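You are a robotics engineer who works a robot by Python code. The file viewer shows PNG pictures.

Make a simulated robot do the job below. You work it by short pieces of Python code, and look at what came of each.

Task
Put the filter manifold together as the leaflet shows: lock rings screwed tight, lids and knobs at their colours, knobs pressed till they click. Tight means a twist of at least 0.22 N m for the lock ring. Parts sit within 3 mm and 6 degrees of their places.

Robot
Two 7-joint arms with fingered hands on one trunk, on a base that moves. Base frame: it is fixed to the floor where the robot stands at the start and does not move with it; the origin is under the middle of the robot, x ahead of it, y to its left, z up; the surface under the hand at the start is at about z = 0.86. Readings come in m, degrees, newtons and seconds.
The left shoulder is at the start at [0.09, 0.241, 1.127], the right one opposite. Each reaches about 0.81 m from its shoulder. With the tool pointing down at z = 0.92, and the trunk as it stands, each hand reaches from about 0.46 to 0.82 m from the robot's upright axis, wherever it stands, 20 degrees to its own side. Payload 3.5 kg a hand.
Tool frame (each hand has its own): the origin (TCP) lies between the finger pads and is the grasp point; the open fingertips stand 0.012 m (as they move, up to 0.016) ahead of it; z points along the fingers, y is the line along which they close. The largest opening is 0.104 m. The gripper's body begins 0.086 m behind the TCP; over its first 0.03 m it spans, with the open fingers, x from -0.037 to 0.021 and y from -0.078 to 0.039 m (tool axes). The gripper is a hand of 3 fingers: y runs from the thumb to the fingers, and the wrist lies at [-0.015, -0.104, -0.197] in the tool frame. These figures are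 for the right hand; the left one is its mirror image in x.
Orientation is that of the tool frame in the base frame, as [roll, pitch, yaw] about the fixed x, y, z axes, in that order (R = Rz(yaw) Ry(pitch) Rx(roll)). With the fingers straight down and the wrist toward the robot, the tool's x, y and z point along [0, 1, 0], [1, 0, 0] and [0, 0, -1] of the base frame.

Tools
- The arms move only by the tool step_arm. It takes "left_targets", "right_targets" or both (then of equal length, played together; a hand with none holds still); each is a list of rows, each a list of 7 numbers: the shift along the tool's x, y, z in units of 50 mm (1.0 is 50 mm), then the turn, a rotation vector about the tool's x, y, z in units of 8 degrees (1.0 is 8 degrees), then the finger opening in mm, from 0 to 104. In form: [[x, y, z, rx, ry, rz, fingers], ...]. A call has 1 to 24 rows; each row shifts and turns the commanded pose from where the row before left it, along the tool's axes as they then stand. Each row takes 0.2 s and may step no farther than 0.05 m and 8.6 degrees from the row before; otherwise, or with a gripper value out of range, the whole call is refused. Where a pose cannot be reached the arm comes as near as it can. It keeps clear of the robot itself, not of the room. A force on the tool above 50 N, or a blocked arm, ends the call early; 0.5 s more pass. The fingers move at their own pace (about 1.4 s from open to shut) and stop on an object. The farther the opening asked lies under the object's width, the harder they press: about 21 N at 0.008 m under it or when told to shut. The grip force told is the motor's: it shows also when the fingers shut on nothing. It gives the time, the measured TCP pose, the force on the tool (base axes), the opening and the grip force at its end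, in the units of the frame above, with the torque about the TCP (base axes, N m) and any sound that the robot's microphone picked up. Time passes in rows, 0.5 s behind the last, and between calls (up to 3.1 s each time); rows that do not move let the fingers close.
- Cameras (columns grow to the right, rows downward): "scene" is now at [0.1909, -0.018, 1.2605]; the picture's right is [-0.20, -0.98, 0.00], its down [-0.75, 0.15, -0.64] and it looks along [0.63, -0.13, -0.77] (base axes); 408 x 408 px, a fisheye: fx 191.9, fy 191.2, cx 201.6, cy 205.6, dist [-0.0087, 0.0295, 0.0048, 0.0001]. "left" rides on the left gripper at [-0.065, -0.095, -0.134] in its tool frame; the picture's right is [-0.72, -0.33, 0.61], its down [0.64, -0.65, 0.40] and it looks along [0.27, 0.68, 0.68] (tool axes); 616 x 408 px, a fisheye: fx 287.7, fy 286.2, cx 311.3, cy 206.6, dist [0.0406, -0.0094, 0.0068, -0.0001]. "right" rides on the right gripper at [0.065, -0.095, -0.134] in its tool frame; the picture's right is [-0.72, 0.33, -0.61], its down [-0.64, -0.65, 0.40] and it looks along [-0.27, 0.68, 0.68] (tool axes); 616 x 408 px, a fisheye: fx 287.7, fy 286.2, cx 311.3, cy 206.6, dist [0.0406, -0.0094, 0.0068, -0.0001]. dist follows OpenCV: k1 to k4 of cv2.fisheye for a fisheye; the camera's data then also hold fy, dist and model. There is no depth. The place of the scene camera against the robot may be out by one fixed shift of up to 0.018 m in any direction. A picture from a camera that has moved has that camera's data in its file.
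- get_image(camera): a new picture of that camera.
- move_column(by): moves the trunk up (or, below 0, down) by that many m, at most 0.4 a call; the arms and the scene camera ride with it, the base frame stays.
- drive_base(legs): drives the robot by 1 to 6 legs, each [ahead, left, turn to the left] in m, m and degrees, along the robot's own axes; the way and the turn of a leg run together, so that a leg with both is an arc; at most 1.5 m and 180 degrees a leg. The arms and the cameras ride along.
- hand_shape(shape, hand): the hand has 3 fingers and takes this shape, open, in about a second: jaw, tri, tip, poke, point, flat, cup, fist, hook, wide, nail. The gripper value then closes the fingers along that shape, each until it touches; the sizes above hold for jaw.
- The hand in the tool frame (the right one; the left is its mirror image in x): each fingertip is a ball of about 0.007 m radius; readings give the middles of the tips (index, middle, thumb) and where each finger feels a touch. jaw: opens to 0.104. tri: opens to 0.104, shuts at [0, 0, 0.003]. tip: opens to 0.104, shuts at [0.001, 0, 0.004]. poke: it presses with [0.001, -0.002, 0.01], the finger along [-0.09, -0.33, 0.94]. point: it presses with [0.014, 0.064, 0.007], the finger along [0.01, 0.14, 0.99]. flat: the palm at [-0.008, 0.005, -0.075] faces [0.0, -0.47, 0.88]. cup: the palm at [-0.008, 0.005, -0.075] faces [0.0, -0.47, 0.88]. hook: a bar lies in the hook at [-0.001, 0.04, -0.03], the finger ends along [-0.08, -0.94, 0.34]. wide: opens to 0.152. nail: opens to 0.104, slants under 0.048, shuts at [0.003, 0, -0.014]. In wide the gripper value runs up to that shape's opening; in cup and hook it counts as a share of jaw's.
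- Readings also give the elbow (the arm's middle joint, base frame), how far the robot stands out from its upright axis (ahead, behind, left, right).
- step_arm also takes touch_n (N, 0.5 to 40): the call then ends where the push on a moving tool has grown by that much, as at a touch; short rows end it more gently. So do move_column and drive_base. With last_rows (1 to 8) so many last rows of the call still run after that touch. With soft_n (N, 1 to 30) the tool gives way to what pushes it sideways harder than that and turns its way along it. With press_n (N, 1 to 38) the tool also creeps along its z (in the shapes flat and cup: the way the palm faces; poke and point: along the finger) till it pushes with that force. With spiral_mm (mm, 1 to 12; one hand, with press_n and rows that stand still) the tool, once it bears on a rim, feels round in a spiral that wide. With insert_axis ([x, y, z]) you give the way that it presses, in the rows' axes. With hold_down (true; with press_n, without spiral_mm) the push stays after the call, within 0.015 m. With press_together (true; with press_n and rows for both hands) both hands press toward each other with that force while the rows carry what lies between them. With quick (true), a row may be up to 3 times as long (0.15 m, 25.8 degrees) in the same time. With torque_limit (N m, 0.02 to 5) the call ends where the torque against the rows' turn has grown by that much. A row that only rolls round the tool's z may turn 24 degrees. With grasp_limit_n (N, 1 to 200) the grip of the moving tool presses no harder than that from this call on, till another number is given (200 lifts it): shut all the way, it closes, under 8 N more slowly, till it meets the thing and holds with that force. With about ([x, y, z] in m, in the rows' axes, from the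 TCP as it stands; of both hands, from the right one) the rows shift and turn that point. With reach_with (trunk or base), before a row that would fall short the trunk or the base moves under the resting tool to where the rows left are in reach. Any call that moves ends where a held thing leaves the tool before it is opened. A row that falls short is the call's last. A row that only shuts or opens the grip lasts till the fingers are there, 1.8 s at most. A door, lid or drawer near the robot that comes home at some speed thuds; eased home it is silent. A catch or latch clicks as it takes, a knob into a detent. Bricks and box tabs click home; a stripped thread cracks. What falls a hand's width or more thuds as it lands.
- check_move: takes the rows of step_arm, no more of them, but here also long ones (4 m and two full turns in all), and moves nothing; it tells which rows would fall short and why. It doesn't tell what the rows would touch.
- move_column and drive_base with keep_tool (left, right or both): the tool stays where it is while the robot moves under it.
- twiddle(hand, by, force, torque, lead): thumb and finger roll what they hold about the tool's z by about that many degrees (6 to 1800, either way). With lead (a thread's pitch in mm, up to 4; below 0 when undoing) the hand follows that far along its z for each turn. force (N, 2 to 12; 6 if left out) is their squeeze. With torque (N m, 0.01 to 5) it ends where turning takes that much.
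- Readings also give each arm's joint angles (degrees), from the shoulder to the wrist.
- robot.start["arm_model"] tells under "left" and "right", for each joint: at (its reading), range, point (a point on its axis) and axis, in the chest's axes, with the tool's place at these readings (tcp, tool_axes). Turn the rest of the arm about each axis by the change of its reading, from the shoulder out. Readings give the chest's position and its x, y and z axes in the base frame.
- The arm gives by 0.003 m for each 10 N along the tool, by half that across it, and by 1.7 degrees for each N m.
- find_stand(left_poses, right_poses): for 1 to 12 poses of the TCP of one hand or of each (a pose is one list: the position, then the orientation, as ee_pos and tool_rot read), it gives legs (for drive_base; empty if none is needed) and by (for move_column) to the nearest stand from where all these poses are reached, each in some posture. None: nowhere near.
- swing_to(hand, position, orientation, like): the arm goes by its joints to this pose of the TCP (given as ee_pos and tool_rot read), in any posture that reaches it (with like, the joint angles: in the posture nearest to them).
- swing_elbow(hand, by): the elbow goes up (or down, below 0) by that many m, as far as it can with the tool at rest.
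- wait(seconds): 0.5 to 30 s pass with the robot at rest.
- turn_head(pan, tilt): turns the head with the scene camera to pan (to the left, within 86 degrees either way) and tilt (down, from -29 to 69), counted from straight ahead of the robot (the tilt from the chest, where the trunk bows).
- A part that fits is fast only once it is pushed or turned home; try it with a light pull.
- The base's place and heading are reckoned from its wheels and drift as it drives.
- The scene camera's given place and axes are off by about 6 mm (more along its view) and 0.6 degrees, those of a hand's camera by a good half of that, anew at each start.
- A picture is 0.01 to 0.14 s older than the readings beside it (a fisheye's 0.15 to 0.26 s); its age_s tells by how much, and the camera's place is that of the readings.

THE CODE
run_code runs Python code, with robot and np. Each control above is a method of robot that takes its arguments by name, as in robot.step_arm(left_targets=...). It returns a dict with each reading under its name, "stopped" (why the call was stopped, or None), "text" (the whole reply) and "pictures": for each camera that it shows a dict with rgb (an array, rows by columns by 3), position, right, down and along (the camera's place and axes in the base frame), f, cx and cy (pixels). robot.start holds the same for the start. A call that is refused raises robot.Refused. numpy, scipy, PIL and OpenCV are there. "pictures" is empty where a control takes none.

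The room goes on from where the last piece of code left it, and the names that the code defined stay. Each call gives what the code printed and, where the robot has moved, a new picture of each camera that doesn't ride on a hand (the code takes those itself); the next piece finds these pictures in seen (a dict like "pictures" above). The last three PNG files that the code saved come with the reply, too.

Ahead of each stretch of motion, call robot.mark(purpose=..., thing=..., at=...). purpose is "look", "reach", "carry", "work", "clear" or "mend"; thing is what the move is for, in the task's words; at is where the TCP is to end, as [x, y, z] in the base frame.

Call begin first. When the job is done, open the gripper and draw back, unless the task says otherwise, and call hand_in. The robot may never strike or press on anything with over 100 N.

Request:
begin()

```text
The code runs in /workdir/runs/start0.
clock: 0.0
left_ee_pos: [0.5063, 0.0106, 1.2992]
left_tool_rot: [179.9, 0.0, 90.0]
left_wrist_force: [0.5, 0.6, 0.0]
left_moment: [-0.02, 0.0, -0.03]
left_grip_width: 0.1034
left_gripper_force: 0.2
left_shape: jaw
left_fingertips: [[-0.0062, 0.0577, 0.0032], [0.011, 0.059, 0.0041], [0.0002, -0.0594, 0.002]]
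left_joint angles: [134.9, 0.7, -58.7, 61.0, 70.5, -115.2, 54.9]
left_elbow: [0.3326, 0.2213, 1.3056]
right_ee_pos: [0.3789, -0.3748, 1.2164]
right_tool_rot: [179.9, 0.0, 90.1]
right_wrist_force: [0.5, -0.1, 0.7]
right_moment: [-0.01, -0.01, 0.01]
right_grip_width: 0.1036
right_gripper_force: 0.1
right_shape: jaw
right_fingertips: [[0.0058, 0.0589, 0.003], [-0.0111, 0.0593, 0.0037], [-0.0008, -0.0584, 0.0018]]
right_joint angles: [35.0, 120.1, 17.3, 112.1, 118.0, -81.1, 27.9]
right_elbow: [0.0485, -0.4995, 1.2844]
trunk travel left (down, up): [-0.225, 0.529]
robot x, y, heading: [-0.0004, -0.0007, 0.3]
stands out: [0.583, 0.24, 0.305, 0.573]
chest position: [0.0702, -0.0006, 1.1308]
chest axes: [[0.9807, 0.0, -0.1953], [0.0, 1.0, 0.0], [0.1953, 0.0, 0.9807]]
head pan, tilt: [-11.3, 50.2]
at 0 s; pictures: scene
```

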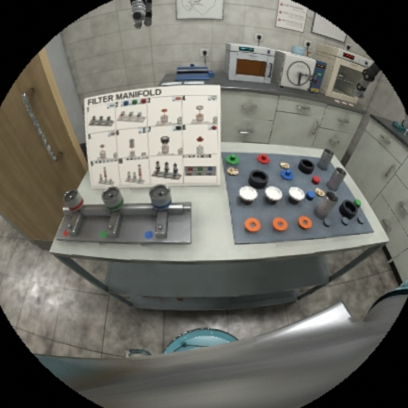

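```python
from PIL import Image
import cv2, json
print(robot.start.keys())
print(robot.start['text'])
P={}
for c in ['scene','left','right']:
    r=robot.get_image(camera=c)
    p=r['pictures'][c]; P[c]=p
    print(c,{k:v for k,v in p.items() if k!='rgb'})
    im=Image.fromarray(p['rgb']); im.resize((im.width*3,im.height*3) if c=='scene' else (im.width*2,im.height*2),Image.LANCZOS).save(f'{c}.png')
print(json.dumps(robot.start['arm_model'],default=lambda o:np.array(o).tolist()))
```

```text
dict_keys(['stopped', 'text', 'clock', 'left_ee_pos', 'left_tool_rot', 'left_wrist_force', 'left_moment', 'left_grip_width', 'left_gripper_force', 'left_shape', 'left_fingertips', 'left_joint angles', 'left_elbow', 'right_ee_pos', 'right_tool_rot', 'right_wrist_force', 'right_moment', 'right_grip_width', 'right_gripper_force', 'right_shape', 'right_fingertips', 'right_joint angles', 'right_elbow', 'trunk travel left (down, up)', 'robot x, y, heading', 'stands out', 'chest position', 'chest axes', 'head pan, tilt', 'pictures', 'arm_model'])
clock: 0.0
left_ee_pos: [0.5063, 0.0106, 1.2992]
left_tool_rot: [179.9, 0.0, 90.0]
left_wrist_force: [0.5, 0.6, 0.0]
left_moment: [-0.02, 0.0, -0.03]
left_grip_width: 0.1034
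left_gripper_force: 0.2
left_shape: jaw
left_fingertips: [[-0.0062, 0.0577, 0.0032], [0.011, 0.059, 0.0041], [0.0002, -0.0594, 0.002]]
left_joint angles: [134.9, 0.7, -58.7, 61.0, 70.5, -115.2, 54.9]
left_elbow: [0.3326, 0.2213, 1.3056]
right_ee_pos: [0.3789, -0.3748, 1.2164]
right_tool_rot: [179.9, 0.0, 90.1]
right_wrist_force: [0.5, -0.1, 0.7]
right_moment: [-0.01, -0.01, 0.01]
right_grip_width: 0.1036
right_gripper_force: 0.1
right_shape: jaw
right_fingertips: [[0.0058, 0.0589, 0.003], [-0.0111, 0.0593, 0.0037], [-0.0008, -0.0584, 0.0018]]
right_joint angles: [35.0, 120.1, 17.3, 112.1, 118.0, -81.1, 27.9]
right_elbow: [0.0485, -0.4995, 1.2844]
trunk travel left (down, up): [-0.225, 0.529]
robot x, y, heading: [-0.0004, -0.0007, 0.3]
stands out: [0.583, 0.24, 0.305, 0.573]
chest position: [0.0702, -0.0006, 1.1308]
chest axes: [[0.9807, 0.0, -0.1953], [0.0, 1.0, 0.0], [0.1953, 0.0, 0.9807]]
head pan, tilt: [-11.3, 50.2]
scene {'position': array([ 0.1909, -0.018 ,  1.2605]), 'right': array([-0.1959, -0.9806,  0.    ]), 'down': array([-0.7537,  0.1506, -0.6397]), 'along': array([ 0.6273, -0.1253, -0.7686]), 'f': 191.9, 'cx': 201.6, 'cy': 205.6, 'fy': 191.2, 'dist': array([-0.0087,  0.0295,  0.0048,  0.0001]), 'model': 'fisheye', 'age_s': 0.212}
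left {'position': array([ 0.4126, -0.0543,  1.4336]), 'right': array([-0.327 , -0.7198, -0.6124]), 'down': array([-0.6532,  0.6404, -0.4039]), 'along': array([ 0.683 ,  0.268 , -0.6795]), 'f': 287.7, 'cx': 311.3, 'cy': 206.6, 'fy': 286.2, 'dist': array([ 0.0406, -0.0094,  0.0068, -0.0001]), 'model': 'fisheye', 'age_s': 0.181}
right {'position': array([ 0.2845, -0.3077,  1.3506]), 'right': array([ 0.3285, -0.7188,  0.6127]), 'down': array([-0.6524, -0.6417, -0.4031]), 'along': array([ 0.6829, -0.2673, -0.6798]), 'f': 287.7, 'cx': 311.3, 'cy': 206.6, 'fy': 286.2, 'dist': array([ 0.0406, -0.0094,  0.0068, -0.0001]), 'model': 'fisheye', 'age_s': 0.216}
{"left": {"at": [134.89, 0.75, -58.66, 61.03, 70.45, -115.17, 54.93], "range": [[-66.0, 170.0], [-23.0, 147.0], [-147.0, 147.0], [2.0, 144.0], [-164.0, 164.0], [-115.0, 115.0], [-172.0, 172.0]], "point": [[0.02, 0.1735, 0.0], [0.02, 0.2405, 0.0], [0.0841, 0.2417, 0.0638], [0.2234, 0.2199, 0.2236], [0.2487, 0.1661, 0.2959], [0.2542, 0.0259, 0.423], [0.2953, 0.0259, 0.3864]], "axis": [[0.0, -1.0, 0.0], [-0.7057, 0.0, 0.7085], [-0.7085, -0.0131, -0.7056], [0.6075, -0.5201, -0.6003], [-0.029, 0.7408, -0.6711], [-0.5448, -0.5746, -0.6108], [-0.7462, -0.0001, 0.6657]], "slides": [false, false, false, false, false, false, false], "tcp": [0.3952, 0.0108, 0.2499], "tool_axes": [[-0.0001, 1.0, 0.0], [0.9807, 0.0001, 0.1953], [0.1953, 0.0001, -0.9807]]}, "right": {"at": [34.98, 120.07, 17.29, 112.07, 118.0, -81.11, 27.89], "range": [[-66.0, 170.0], [-23.0, 147.0], [-147.0, 147.0], [2.0, 144.0], [-164.0, 164.0], [-115.0, 115.0], [-172.0, 172.0]], "point": [[0.02, -0.1735, 0.0], [0.02, -0.2405, 0.0], [-0.006, -0.3188, 0.0371], [-0.0484, -0.4973, 0.1456], [0.0128, -0.4774, 0.2135], [0.1446, -0.3897, 0.3174], [0.1857, -0.3897, 0.2807]], "axis":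 [[0.0, -1.0, 0.0], [-0.8193, 0.0, -0.5734], [-0.2872, -0.8655, 0.4105], [-0.7173, 0.4783, 0.5066], [0.6962, 0.4632, 0.5484], [0.3124, -0.8833, 0.3496], [0.7462, 0.0004, -0.6658]], "slides": [false, false, false, false, false, false, false], "tcp": [0.2856, -0.3746, 0.1443], "tool_axes": [[-0.001, 1.0, -0.0006], [0.9808, 0.0011, 0.1952], [0.1952, -0.0004, -0.9808]]}}
at 0 s; pictures: scene.png, left.png, right.png
```

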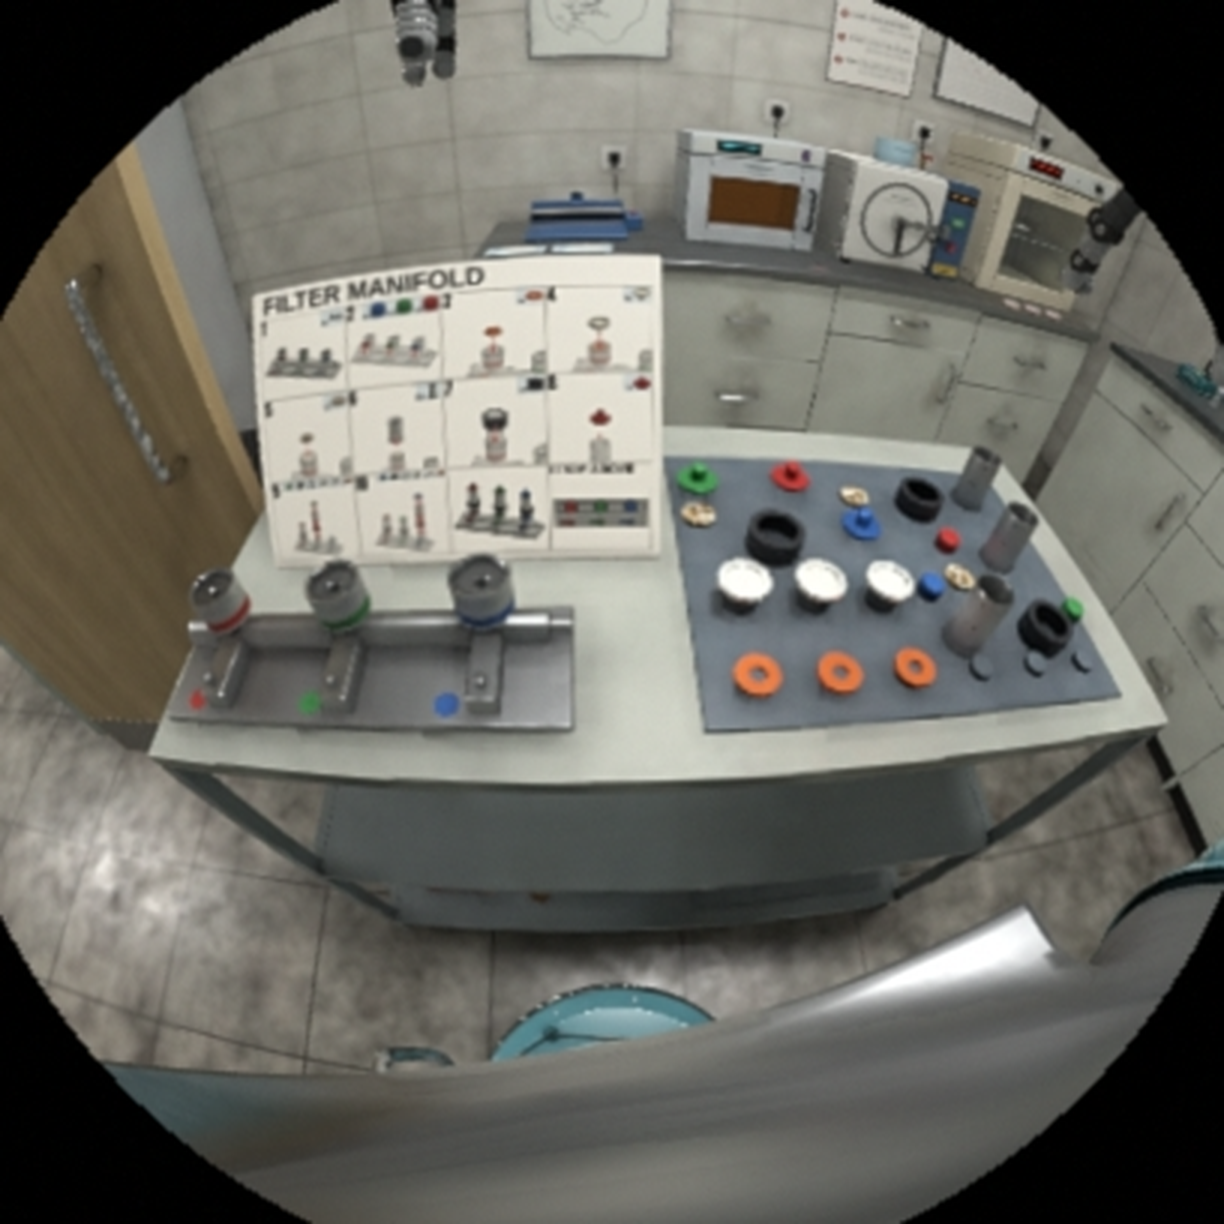

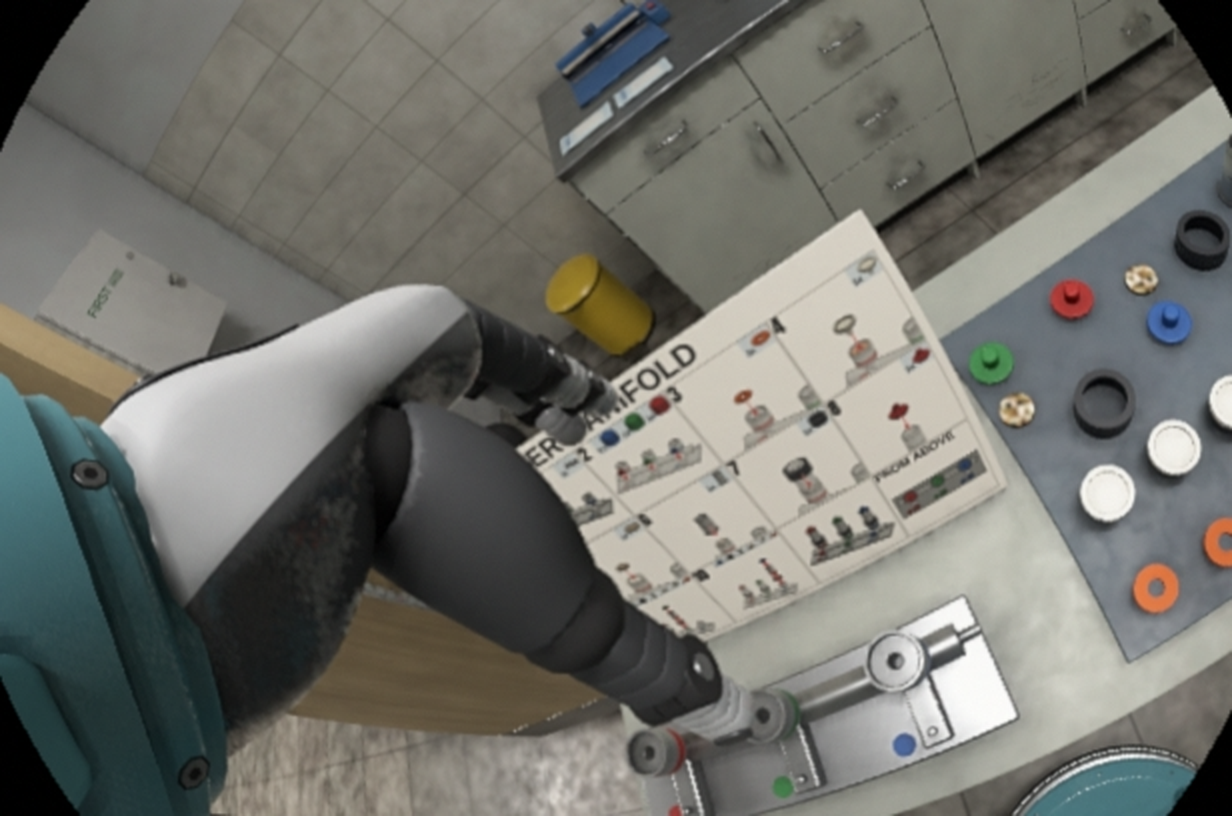

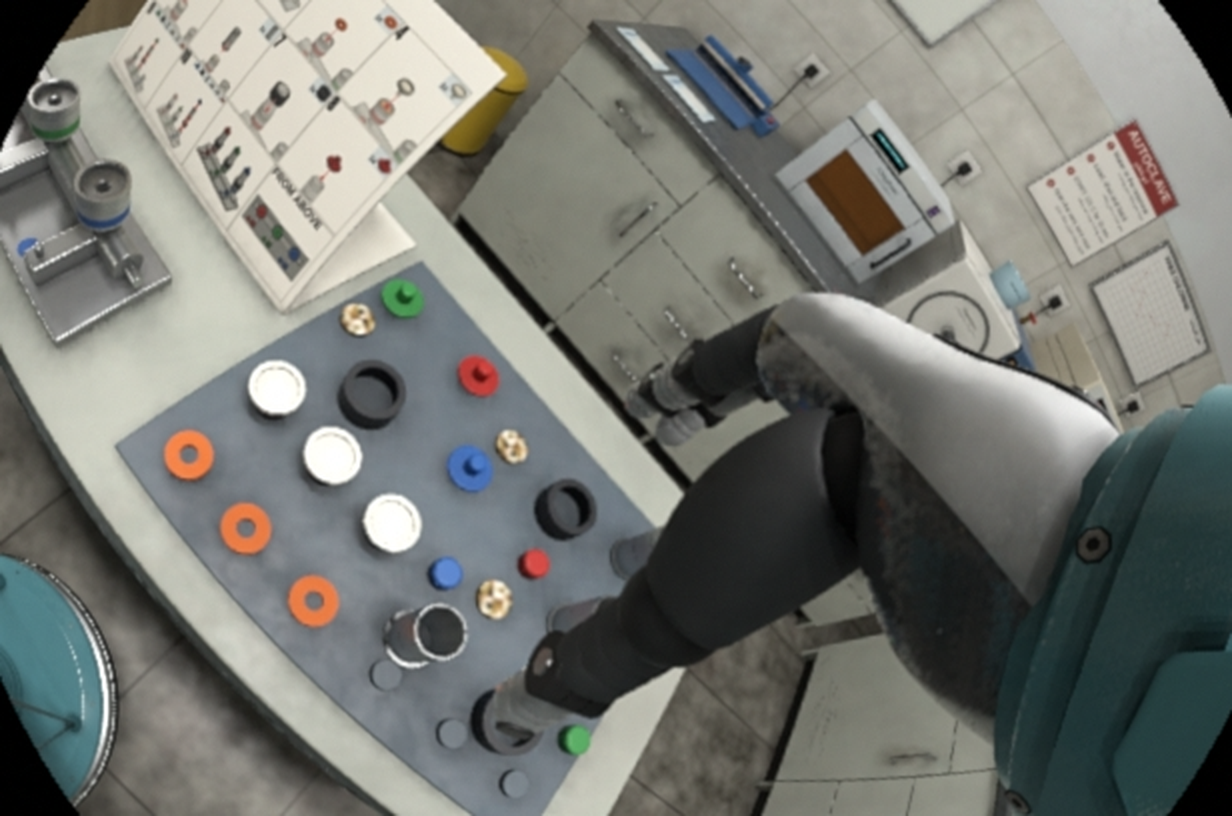

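```python
from scipy.spatial.transform import Rotation as Rot
def avg(c,n=8):
    acc=None
    for i in range(n):
        p=robot.get_image(camera=c)['pictures'][c]
        a=p['rgb'].astype(np.float32)
        acc=a if acc is None else acc+a
    p=dict(p); p['rgb']=np.clip(acc/n+0.5,0,255).astype(np.uint8); p['rgbf']=acc/n
    return p
def Rc(p): return np.stack([p['right'],p['down'],p['along']],1)
def ray(p,u,v):
    x=(np.asarray(u,float)-p['cx'])/p['f']; y=(np.asarray(v,float)-p['cy'])/p['fy']
    td=np.hypot(x,y); k=p['dist']; t=td.copy() if hasattr(td,'copy') else td
    for i in range(12):
        f=t*(1+k[0]*t**2+k[1]*t**4+k[2]*t**6+k[3]*t**8)-td
        df=1+3*k[0]*t**2+5*k[1]*t**4+7*k[2]*t**6+9*k[3]*t**8
        t=t-f/df
    s=np.sin(t)/np.maximum(td,1e-12)
    d=np.stack([x*s,y*s,np.cos(t)],-1)
    return d@Rc(p).T
def proj(p,X):
    d=(np.asarray(X,float)-p['position'])@Rc(p)
    r=np.hypot(d[...,0],d[...,1]); t=np.arctan2(r,d[...,2]); k=p['dist']
    td=t*(1+k[0]*t**2+k[1]*t**4+k[2]*t**6+k[3]*t**8)
    s=td/np.maximum(r,1e-12)
    return np.stack([p['cx']+p['f']*d[...,0]*s,p['cy']+p['fy']*d[...,1]*s],-1)
def onz(p,u,v,z):
    d=ray(p,u,v); t=(z-p['position'][2])/d[...,2]
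    return p['position']+d*np.asarray(t)[...,None]
def tri(obs):
    A=np.zeros((3,3)); b=np.zeros(3)
    for p,u,v in obs:
        d=ray(p,u,v); M=np.eye(3)-np.outer(d,d); A+=M; b+=M@p['position']
    X=np.linalg.solve(A,b)
    return X,[np.round(proj(p,X)-[u,v],1) for p,u,v in obs]
def plane_view(p,O,ex,ey,W,H,interp=cv2.INTER_CUBIC):
    j,i=np.meshgrid(np.arange(W),np.arange(H))
    X=np.asarray(O)+j[...,None]*np.asarray(ex)+i[...,None]*np.asarray(ey)
    uv=proj(p,X).astype(np.float32)
    return cv2.remap(p['rgb'],uv[...,0],uv[...,1],interp)
def look(p,X,half,N=900,up=(0,0,1)):
    # virtual pinhole view centred on X, half = half width in m at X
    d=np.asarray(X,float)-p['position']; d/=np.linalg.norm(d)
    r=np.cross(d,up); r/=np.linalg.norm(r); dn=np.cross(d,r)
    s=2*half/N
    return plane_view(p,np.asarray(X)-r*half-dn*half,r*s,dn*s,N,N)
def crop(p,u0,v0,u1,v1,s):
    a=p['rgb'][v0:v1,u0:u1]
    return cv2.resize(a,None,fx=s,fy=s,interpolation=cv2.INTER_CUBIC)
def save(a,n): Image.fromarray(a).save(n)
S0=avg('scene',12); L0=avg('left',12); R0=avg('right',12)
# leaflet corners
for name,obs in dict(TR=[(S0,661/3-.33,256/3-.33),(L0,861/2-.25,210/2-.25),(R0,504/2-.25,73/2-.25)],
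                     BR=[(S0,659/3-.33,555/3-.33),(L0,1005/2-.25,486/2-.25),(R0,283/2-.25,306/2-.25)],
                     BL=[(S0,277/3-.33,567/3-.33),(R0,111/2-.25,62/2-.25)],
                     matNL=[(S0,706/3-.33,729/3-.33),(L0,1129/2-.25,661/2-.25),(R0,117/2-.25,446/2-.25)],
                     or1=[(S0,758/3-.33,675/3-.33),(L0,1156/2-.25,588/2-.25),(R0,189/2-.25,455/2-.25)],
                     bluetop=[(S0,481/3-.33,578/3-.33),(L0,895/2-.25,660/2-.25),(R0,103/2-.25,184/2-.25)],
                     ).items():
    print(name,*tri(obs))
save(crop(S0,78,78,228,195,9),'a.png')
save(crop(L0,250,95,510,330,5),'b.png')
save(crop(R0,45,0,260,160,6),'c.png')
```

```text
TR [ 0.71329802 -0.17215457  1.12586244] [array([-0.5, -0.4]), array([0.9, 1.3]), array([1.2, 0.2])]
BR [ 0.56597364 -0.14355905  0.88164307] [array([-0.3,  0.2]), array([ 0.6, -0.7]), array([-0.3, -0.3])]
BL [0.63031001 0.24217945 0.88629543] [array([0.1, 0.1]), array([-0. , -0.2])]
matNL [ 0.37273723 -0.13344678  0.881501  ] [array([1.2, 2. ]), array([ 0.3, -1.2]), array([-0. , -3.2])]
or1 [ 0.40484011 -0.1851433   0.89302628] [array([1.2, 1.6]), array([-0.1, -0.7]), array([ 0.1, -2.7])]
bluetop [0.48479042 0.01733284 0.96359546] [array([-1. ,  1.2]), array([ 2.2, -1.3]), array([ 0.5, -2. ])]
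at 0 s; pictures: a.png, b.png, c.png
```

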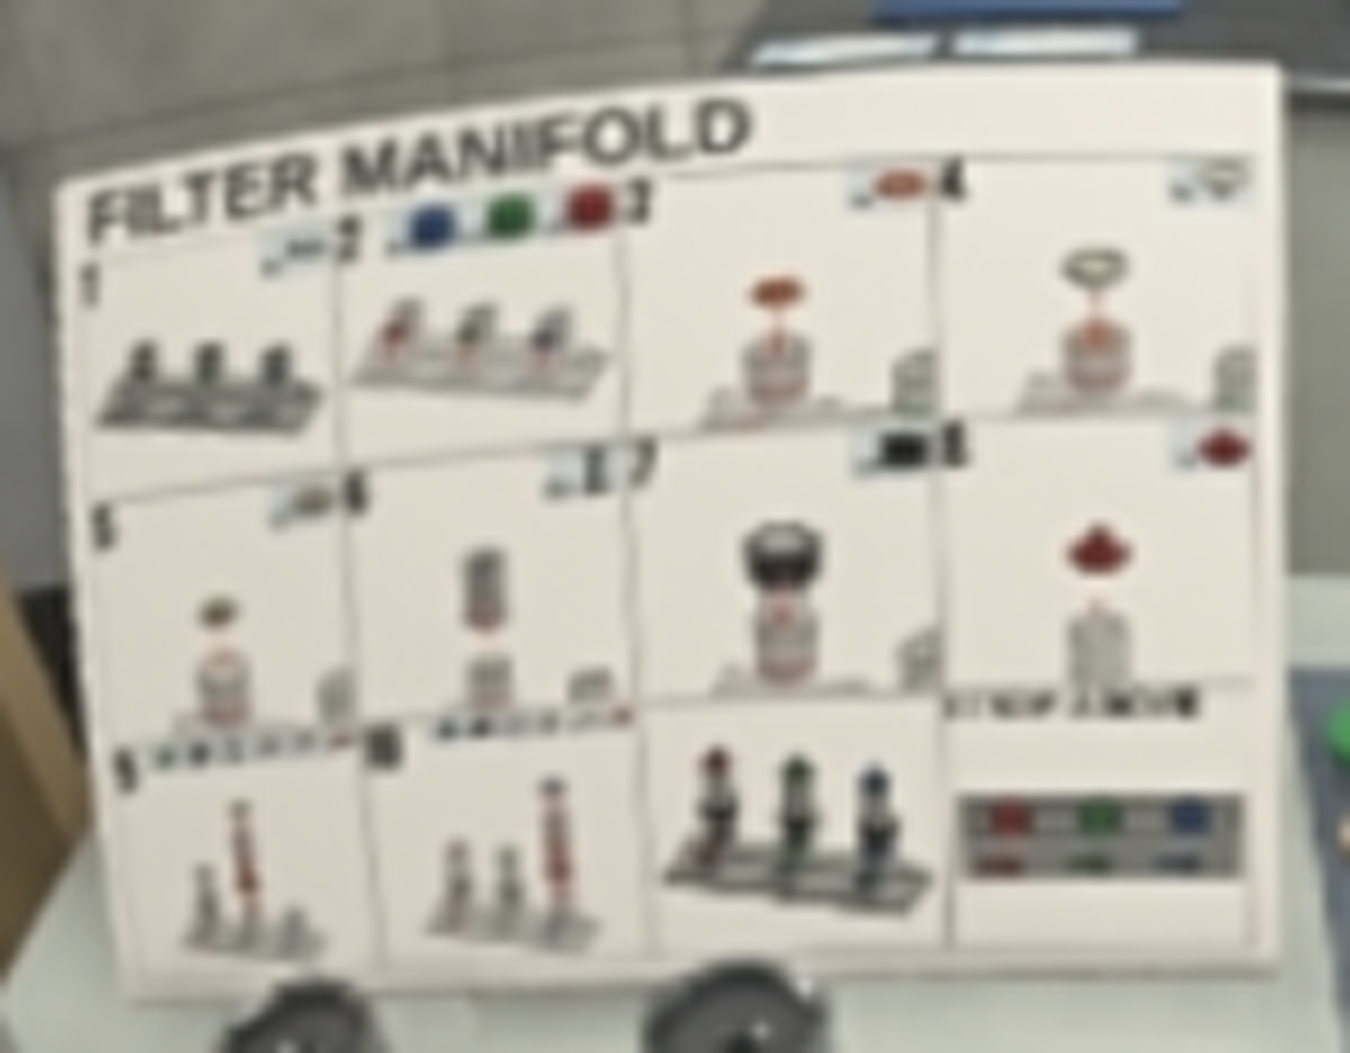

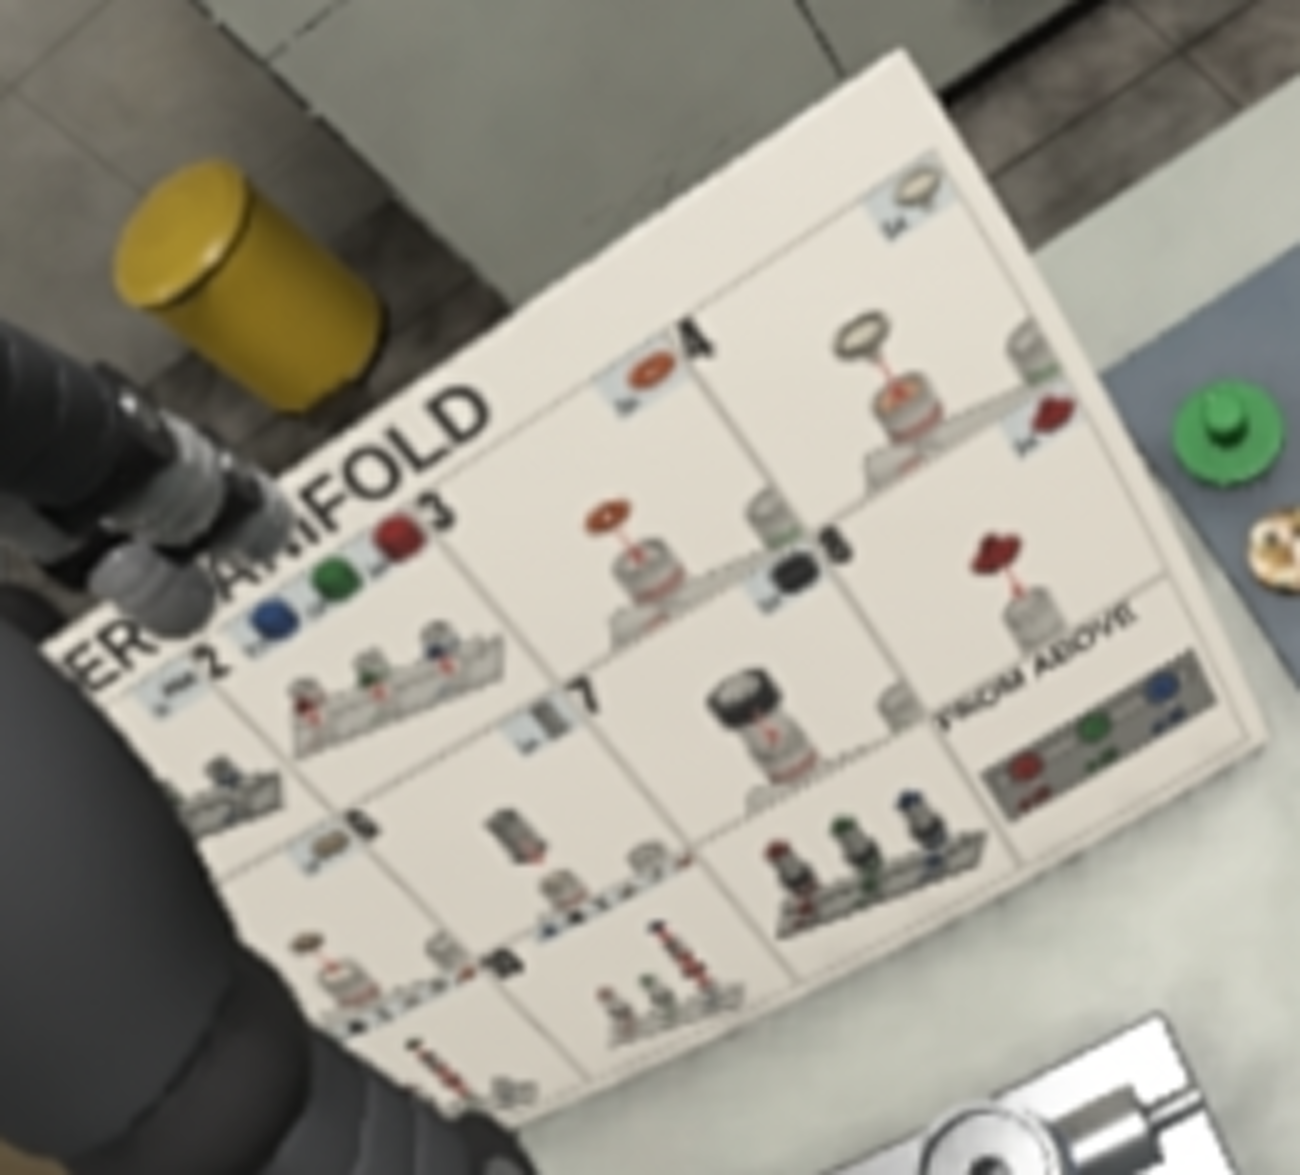

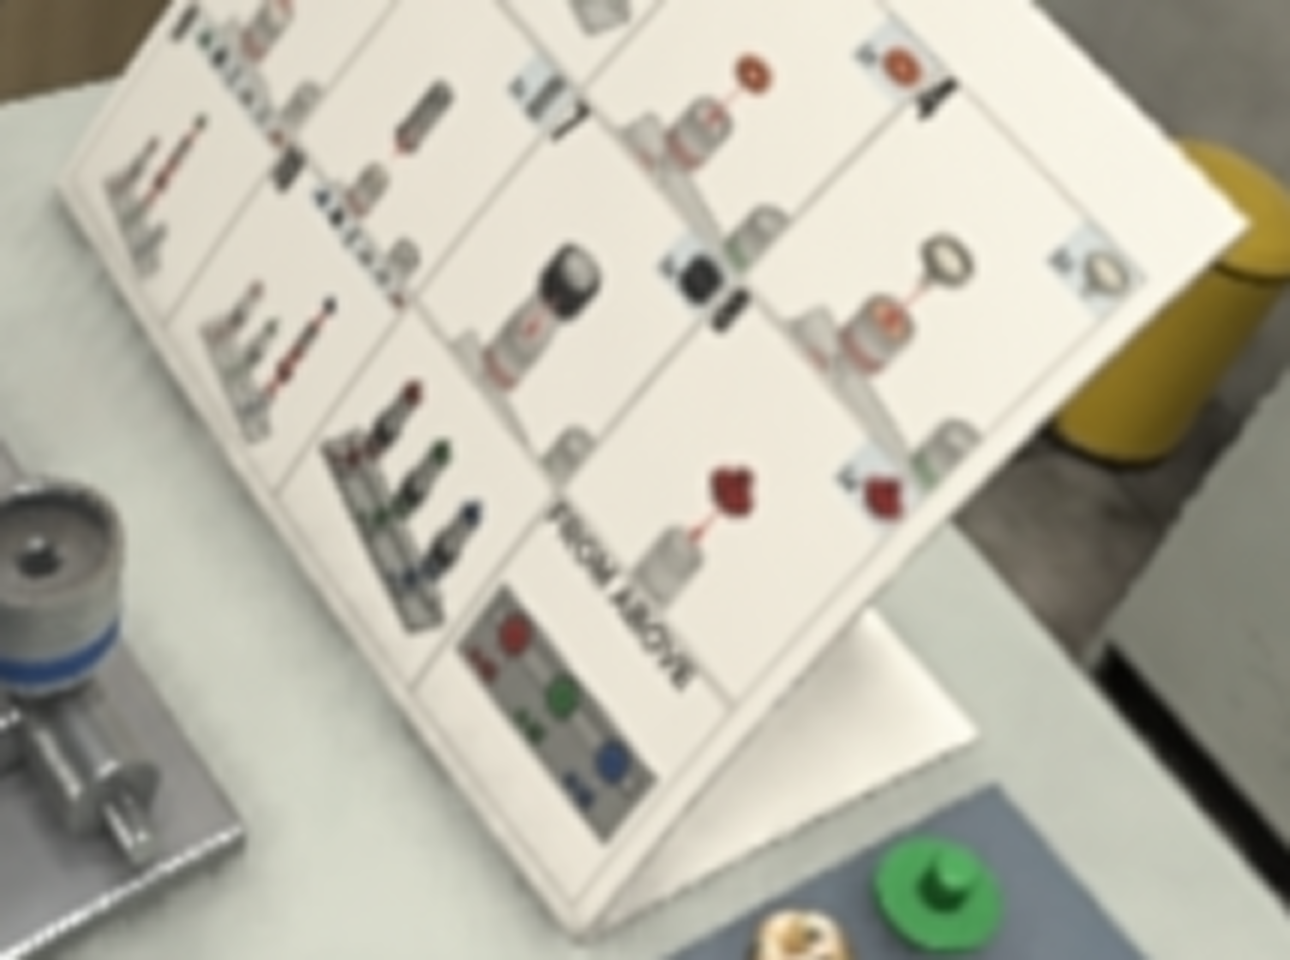

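```python
save(crop(S0,215,140,385,250,8),'a.png')
save(crop(R0,50,125,340,408,4),'b.png')
save(crop(L0,470,70,616,340,5),'c.png')
```

```text
at 0 s; pictures: a.png, b.png, c.png
```

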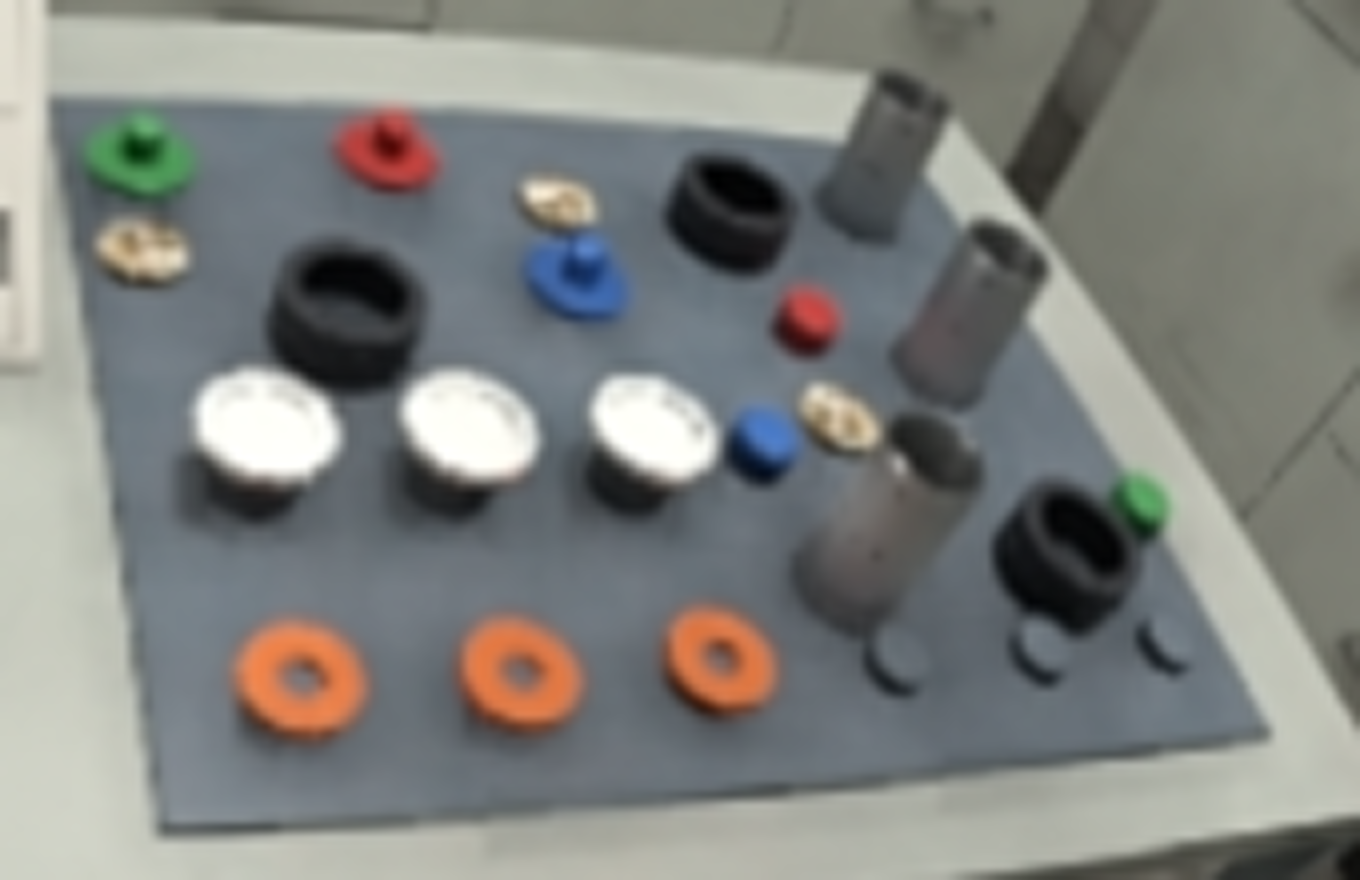

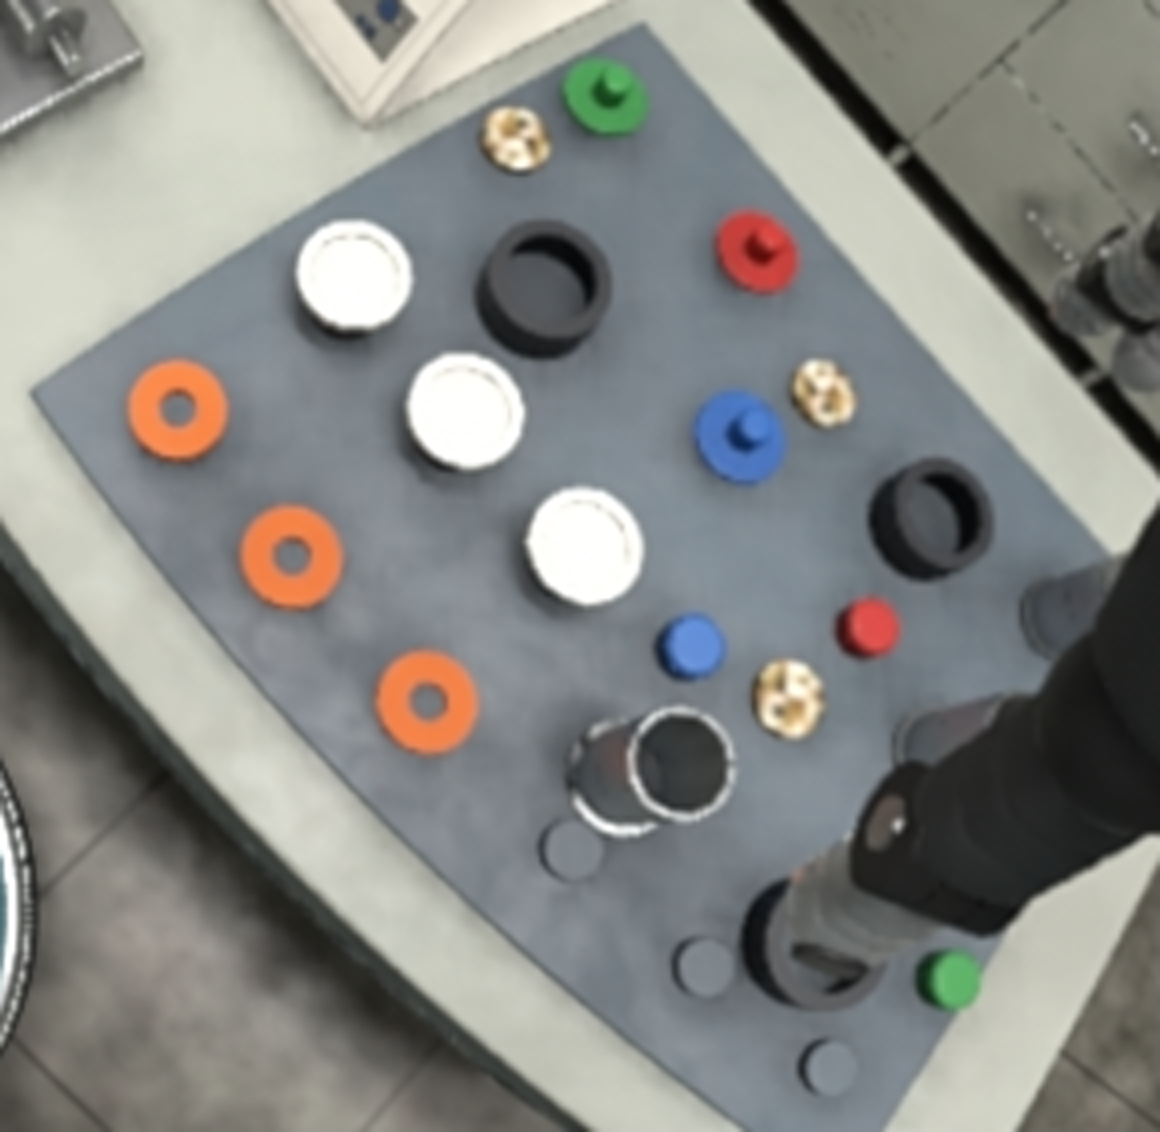

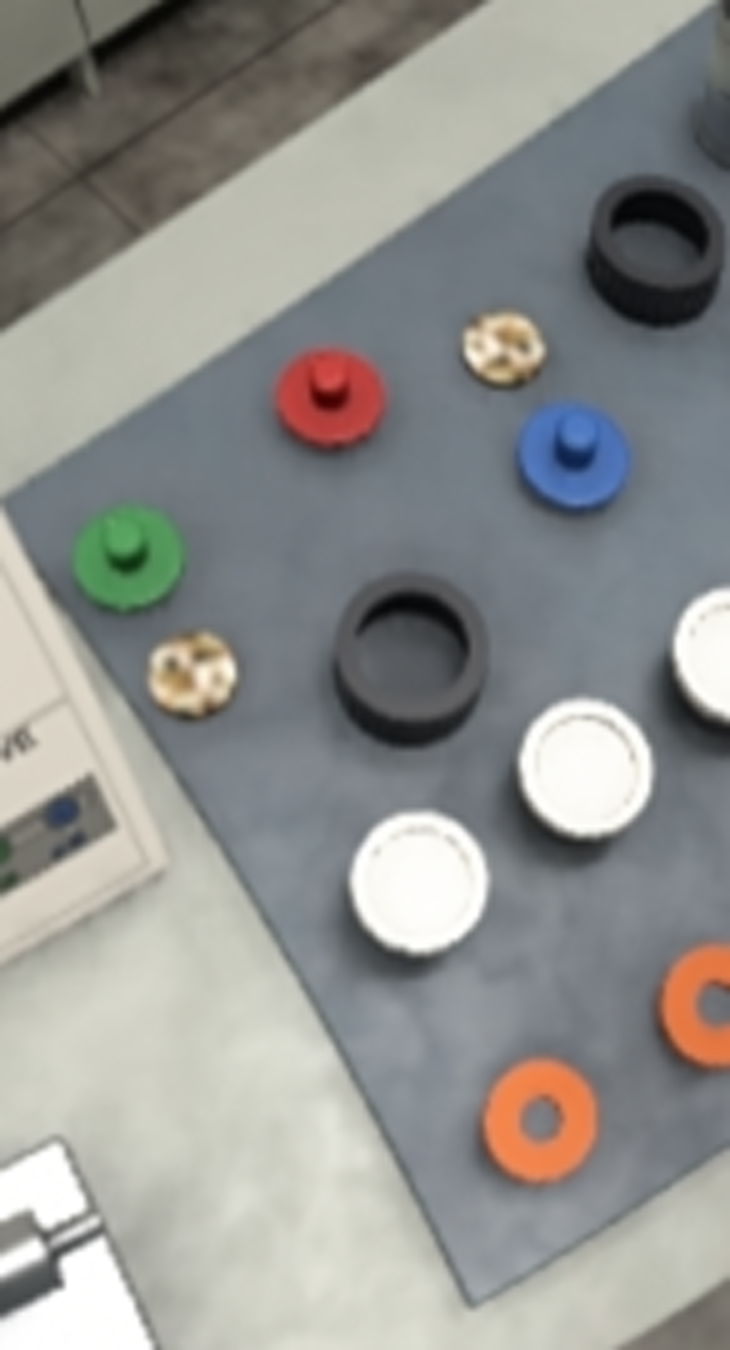

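```python
save(crop(S0,50,175,200,250,9),'a.png')
save(crop(R0,0,25,100,180,7),'b.png')
save(crop(L0,305,290,520,408,6),'c.png')
```

```text
at 0 s; pictures: a.png, b.png, c.png
```

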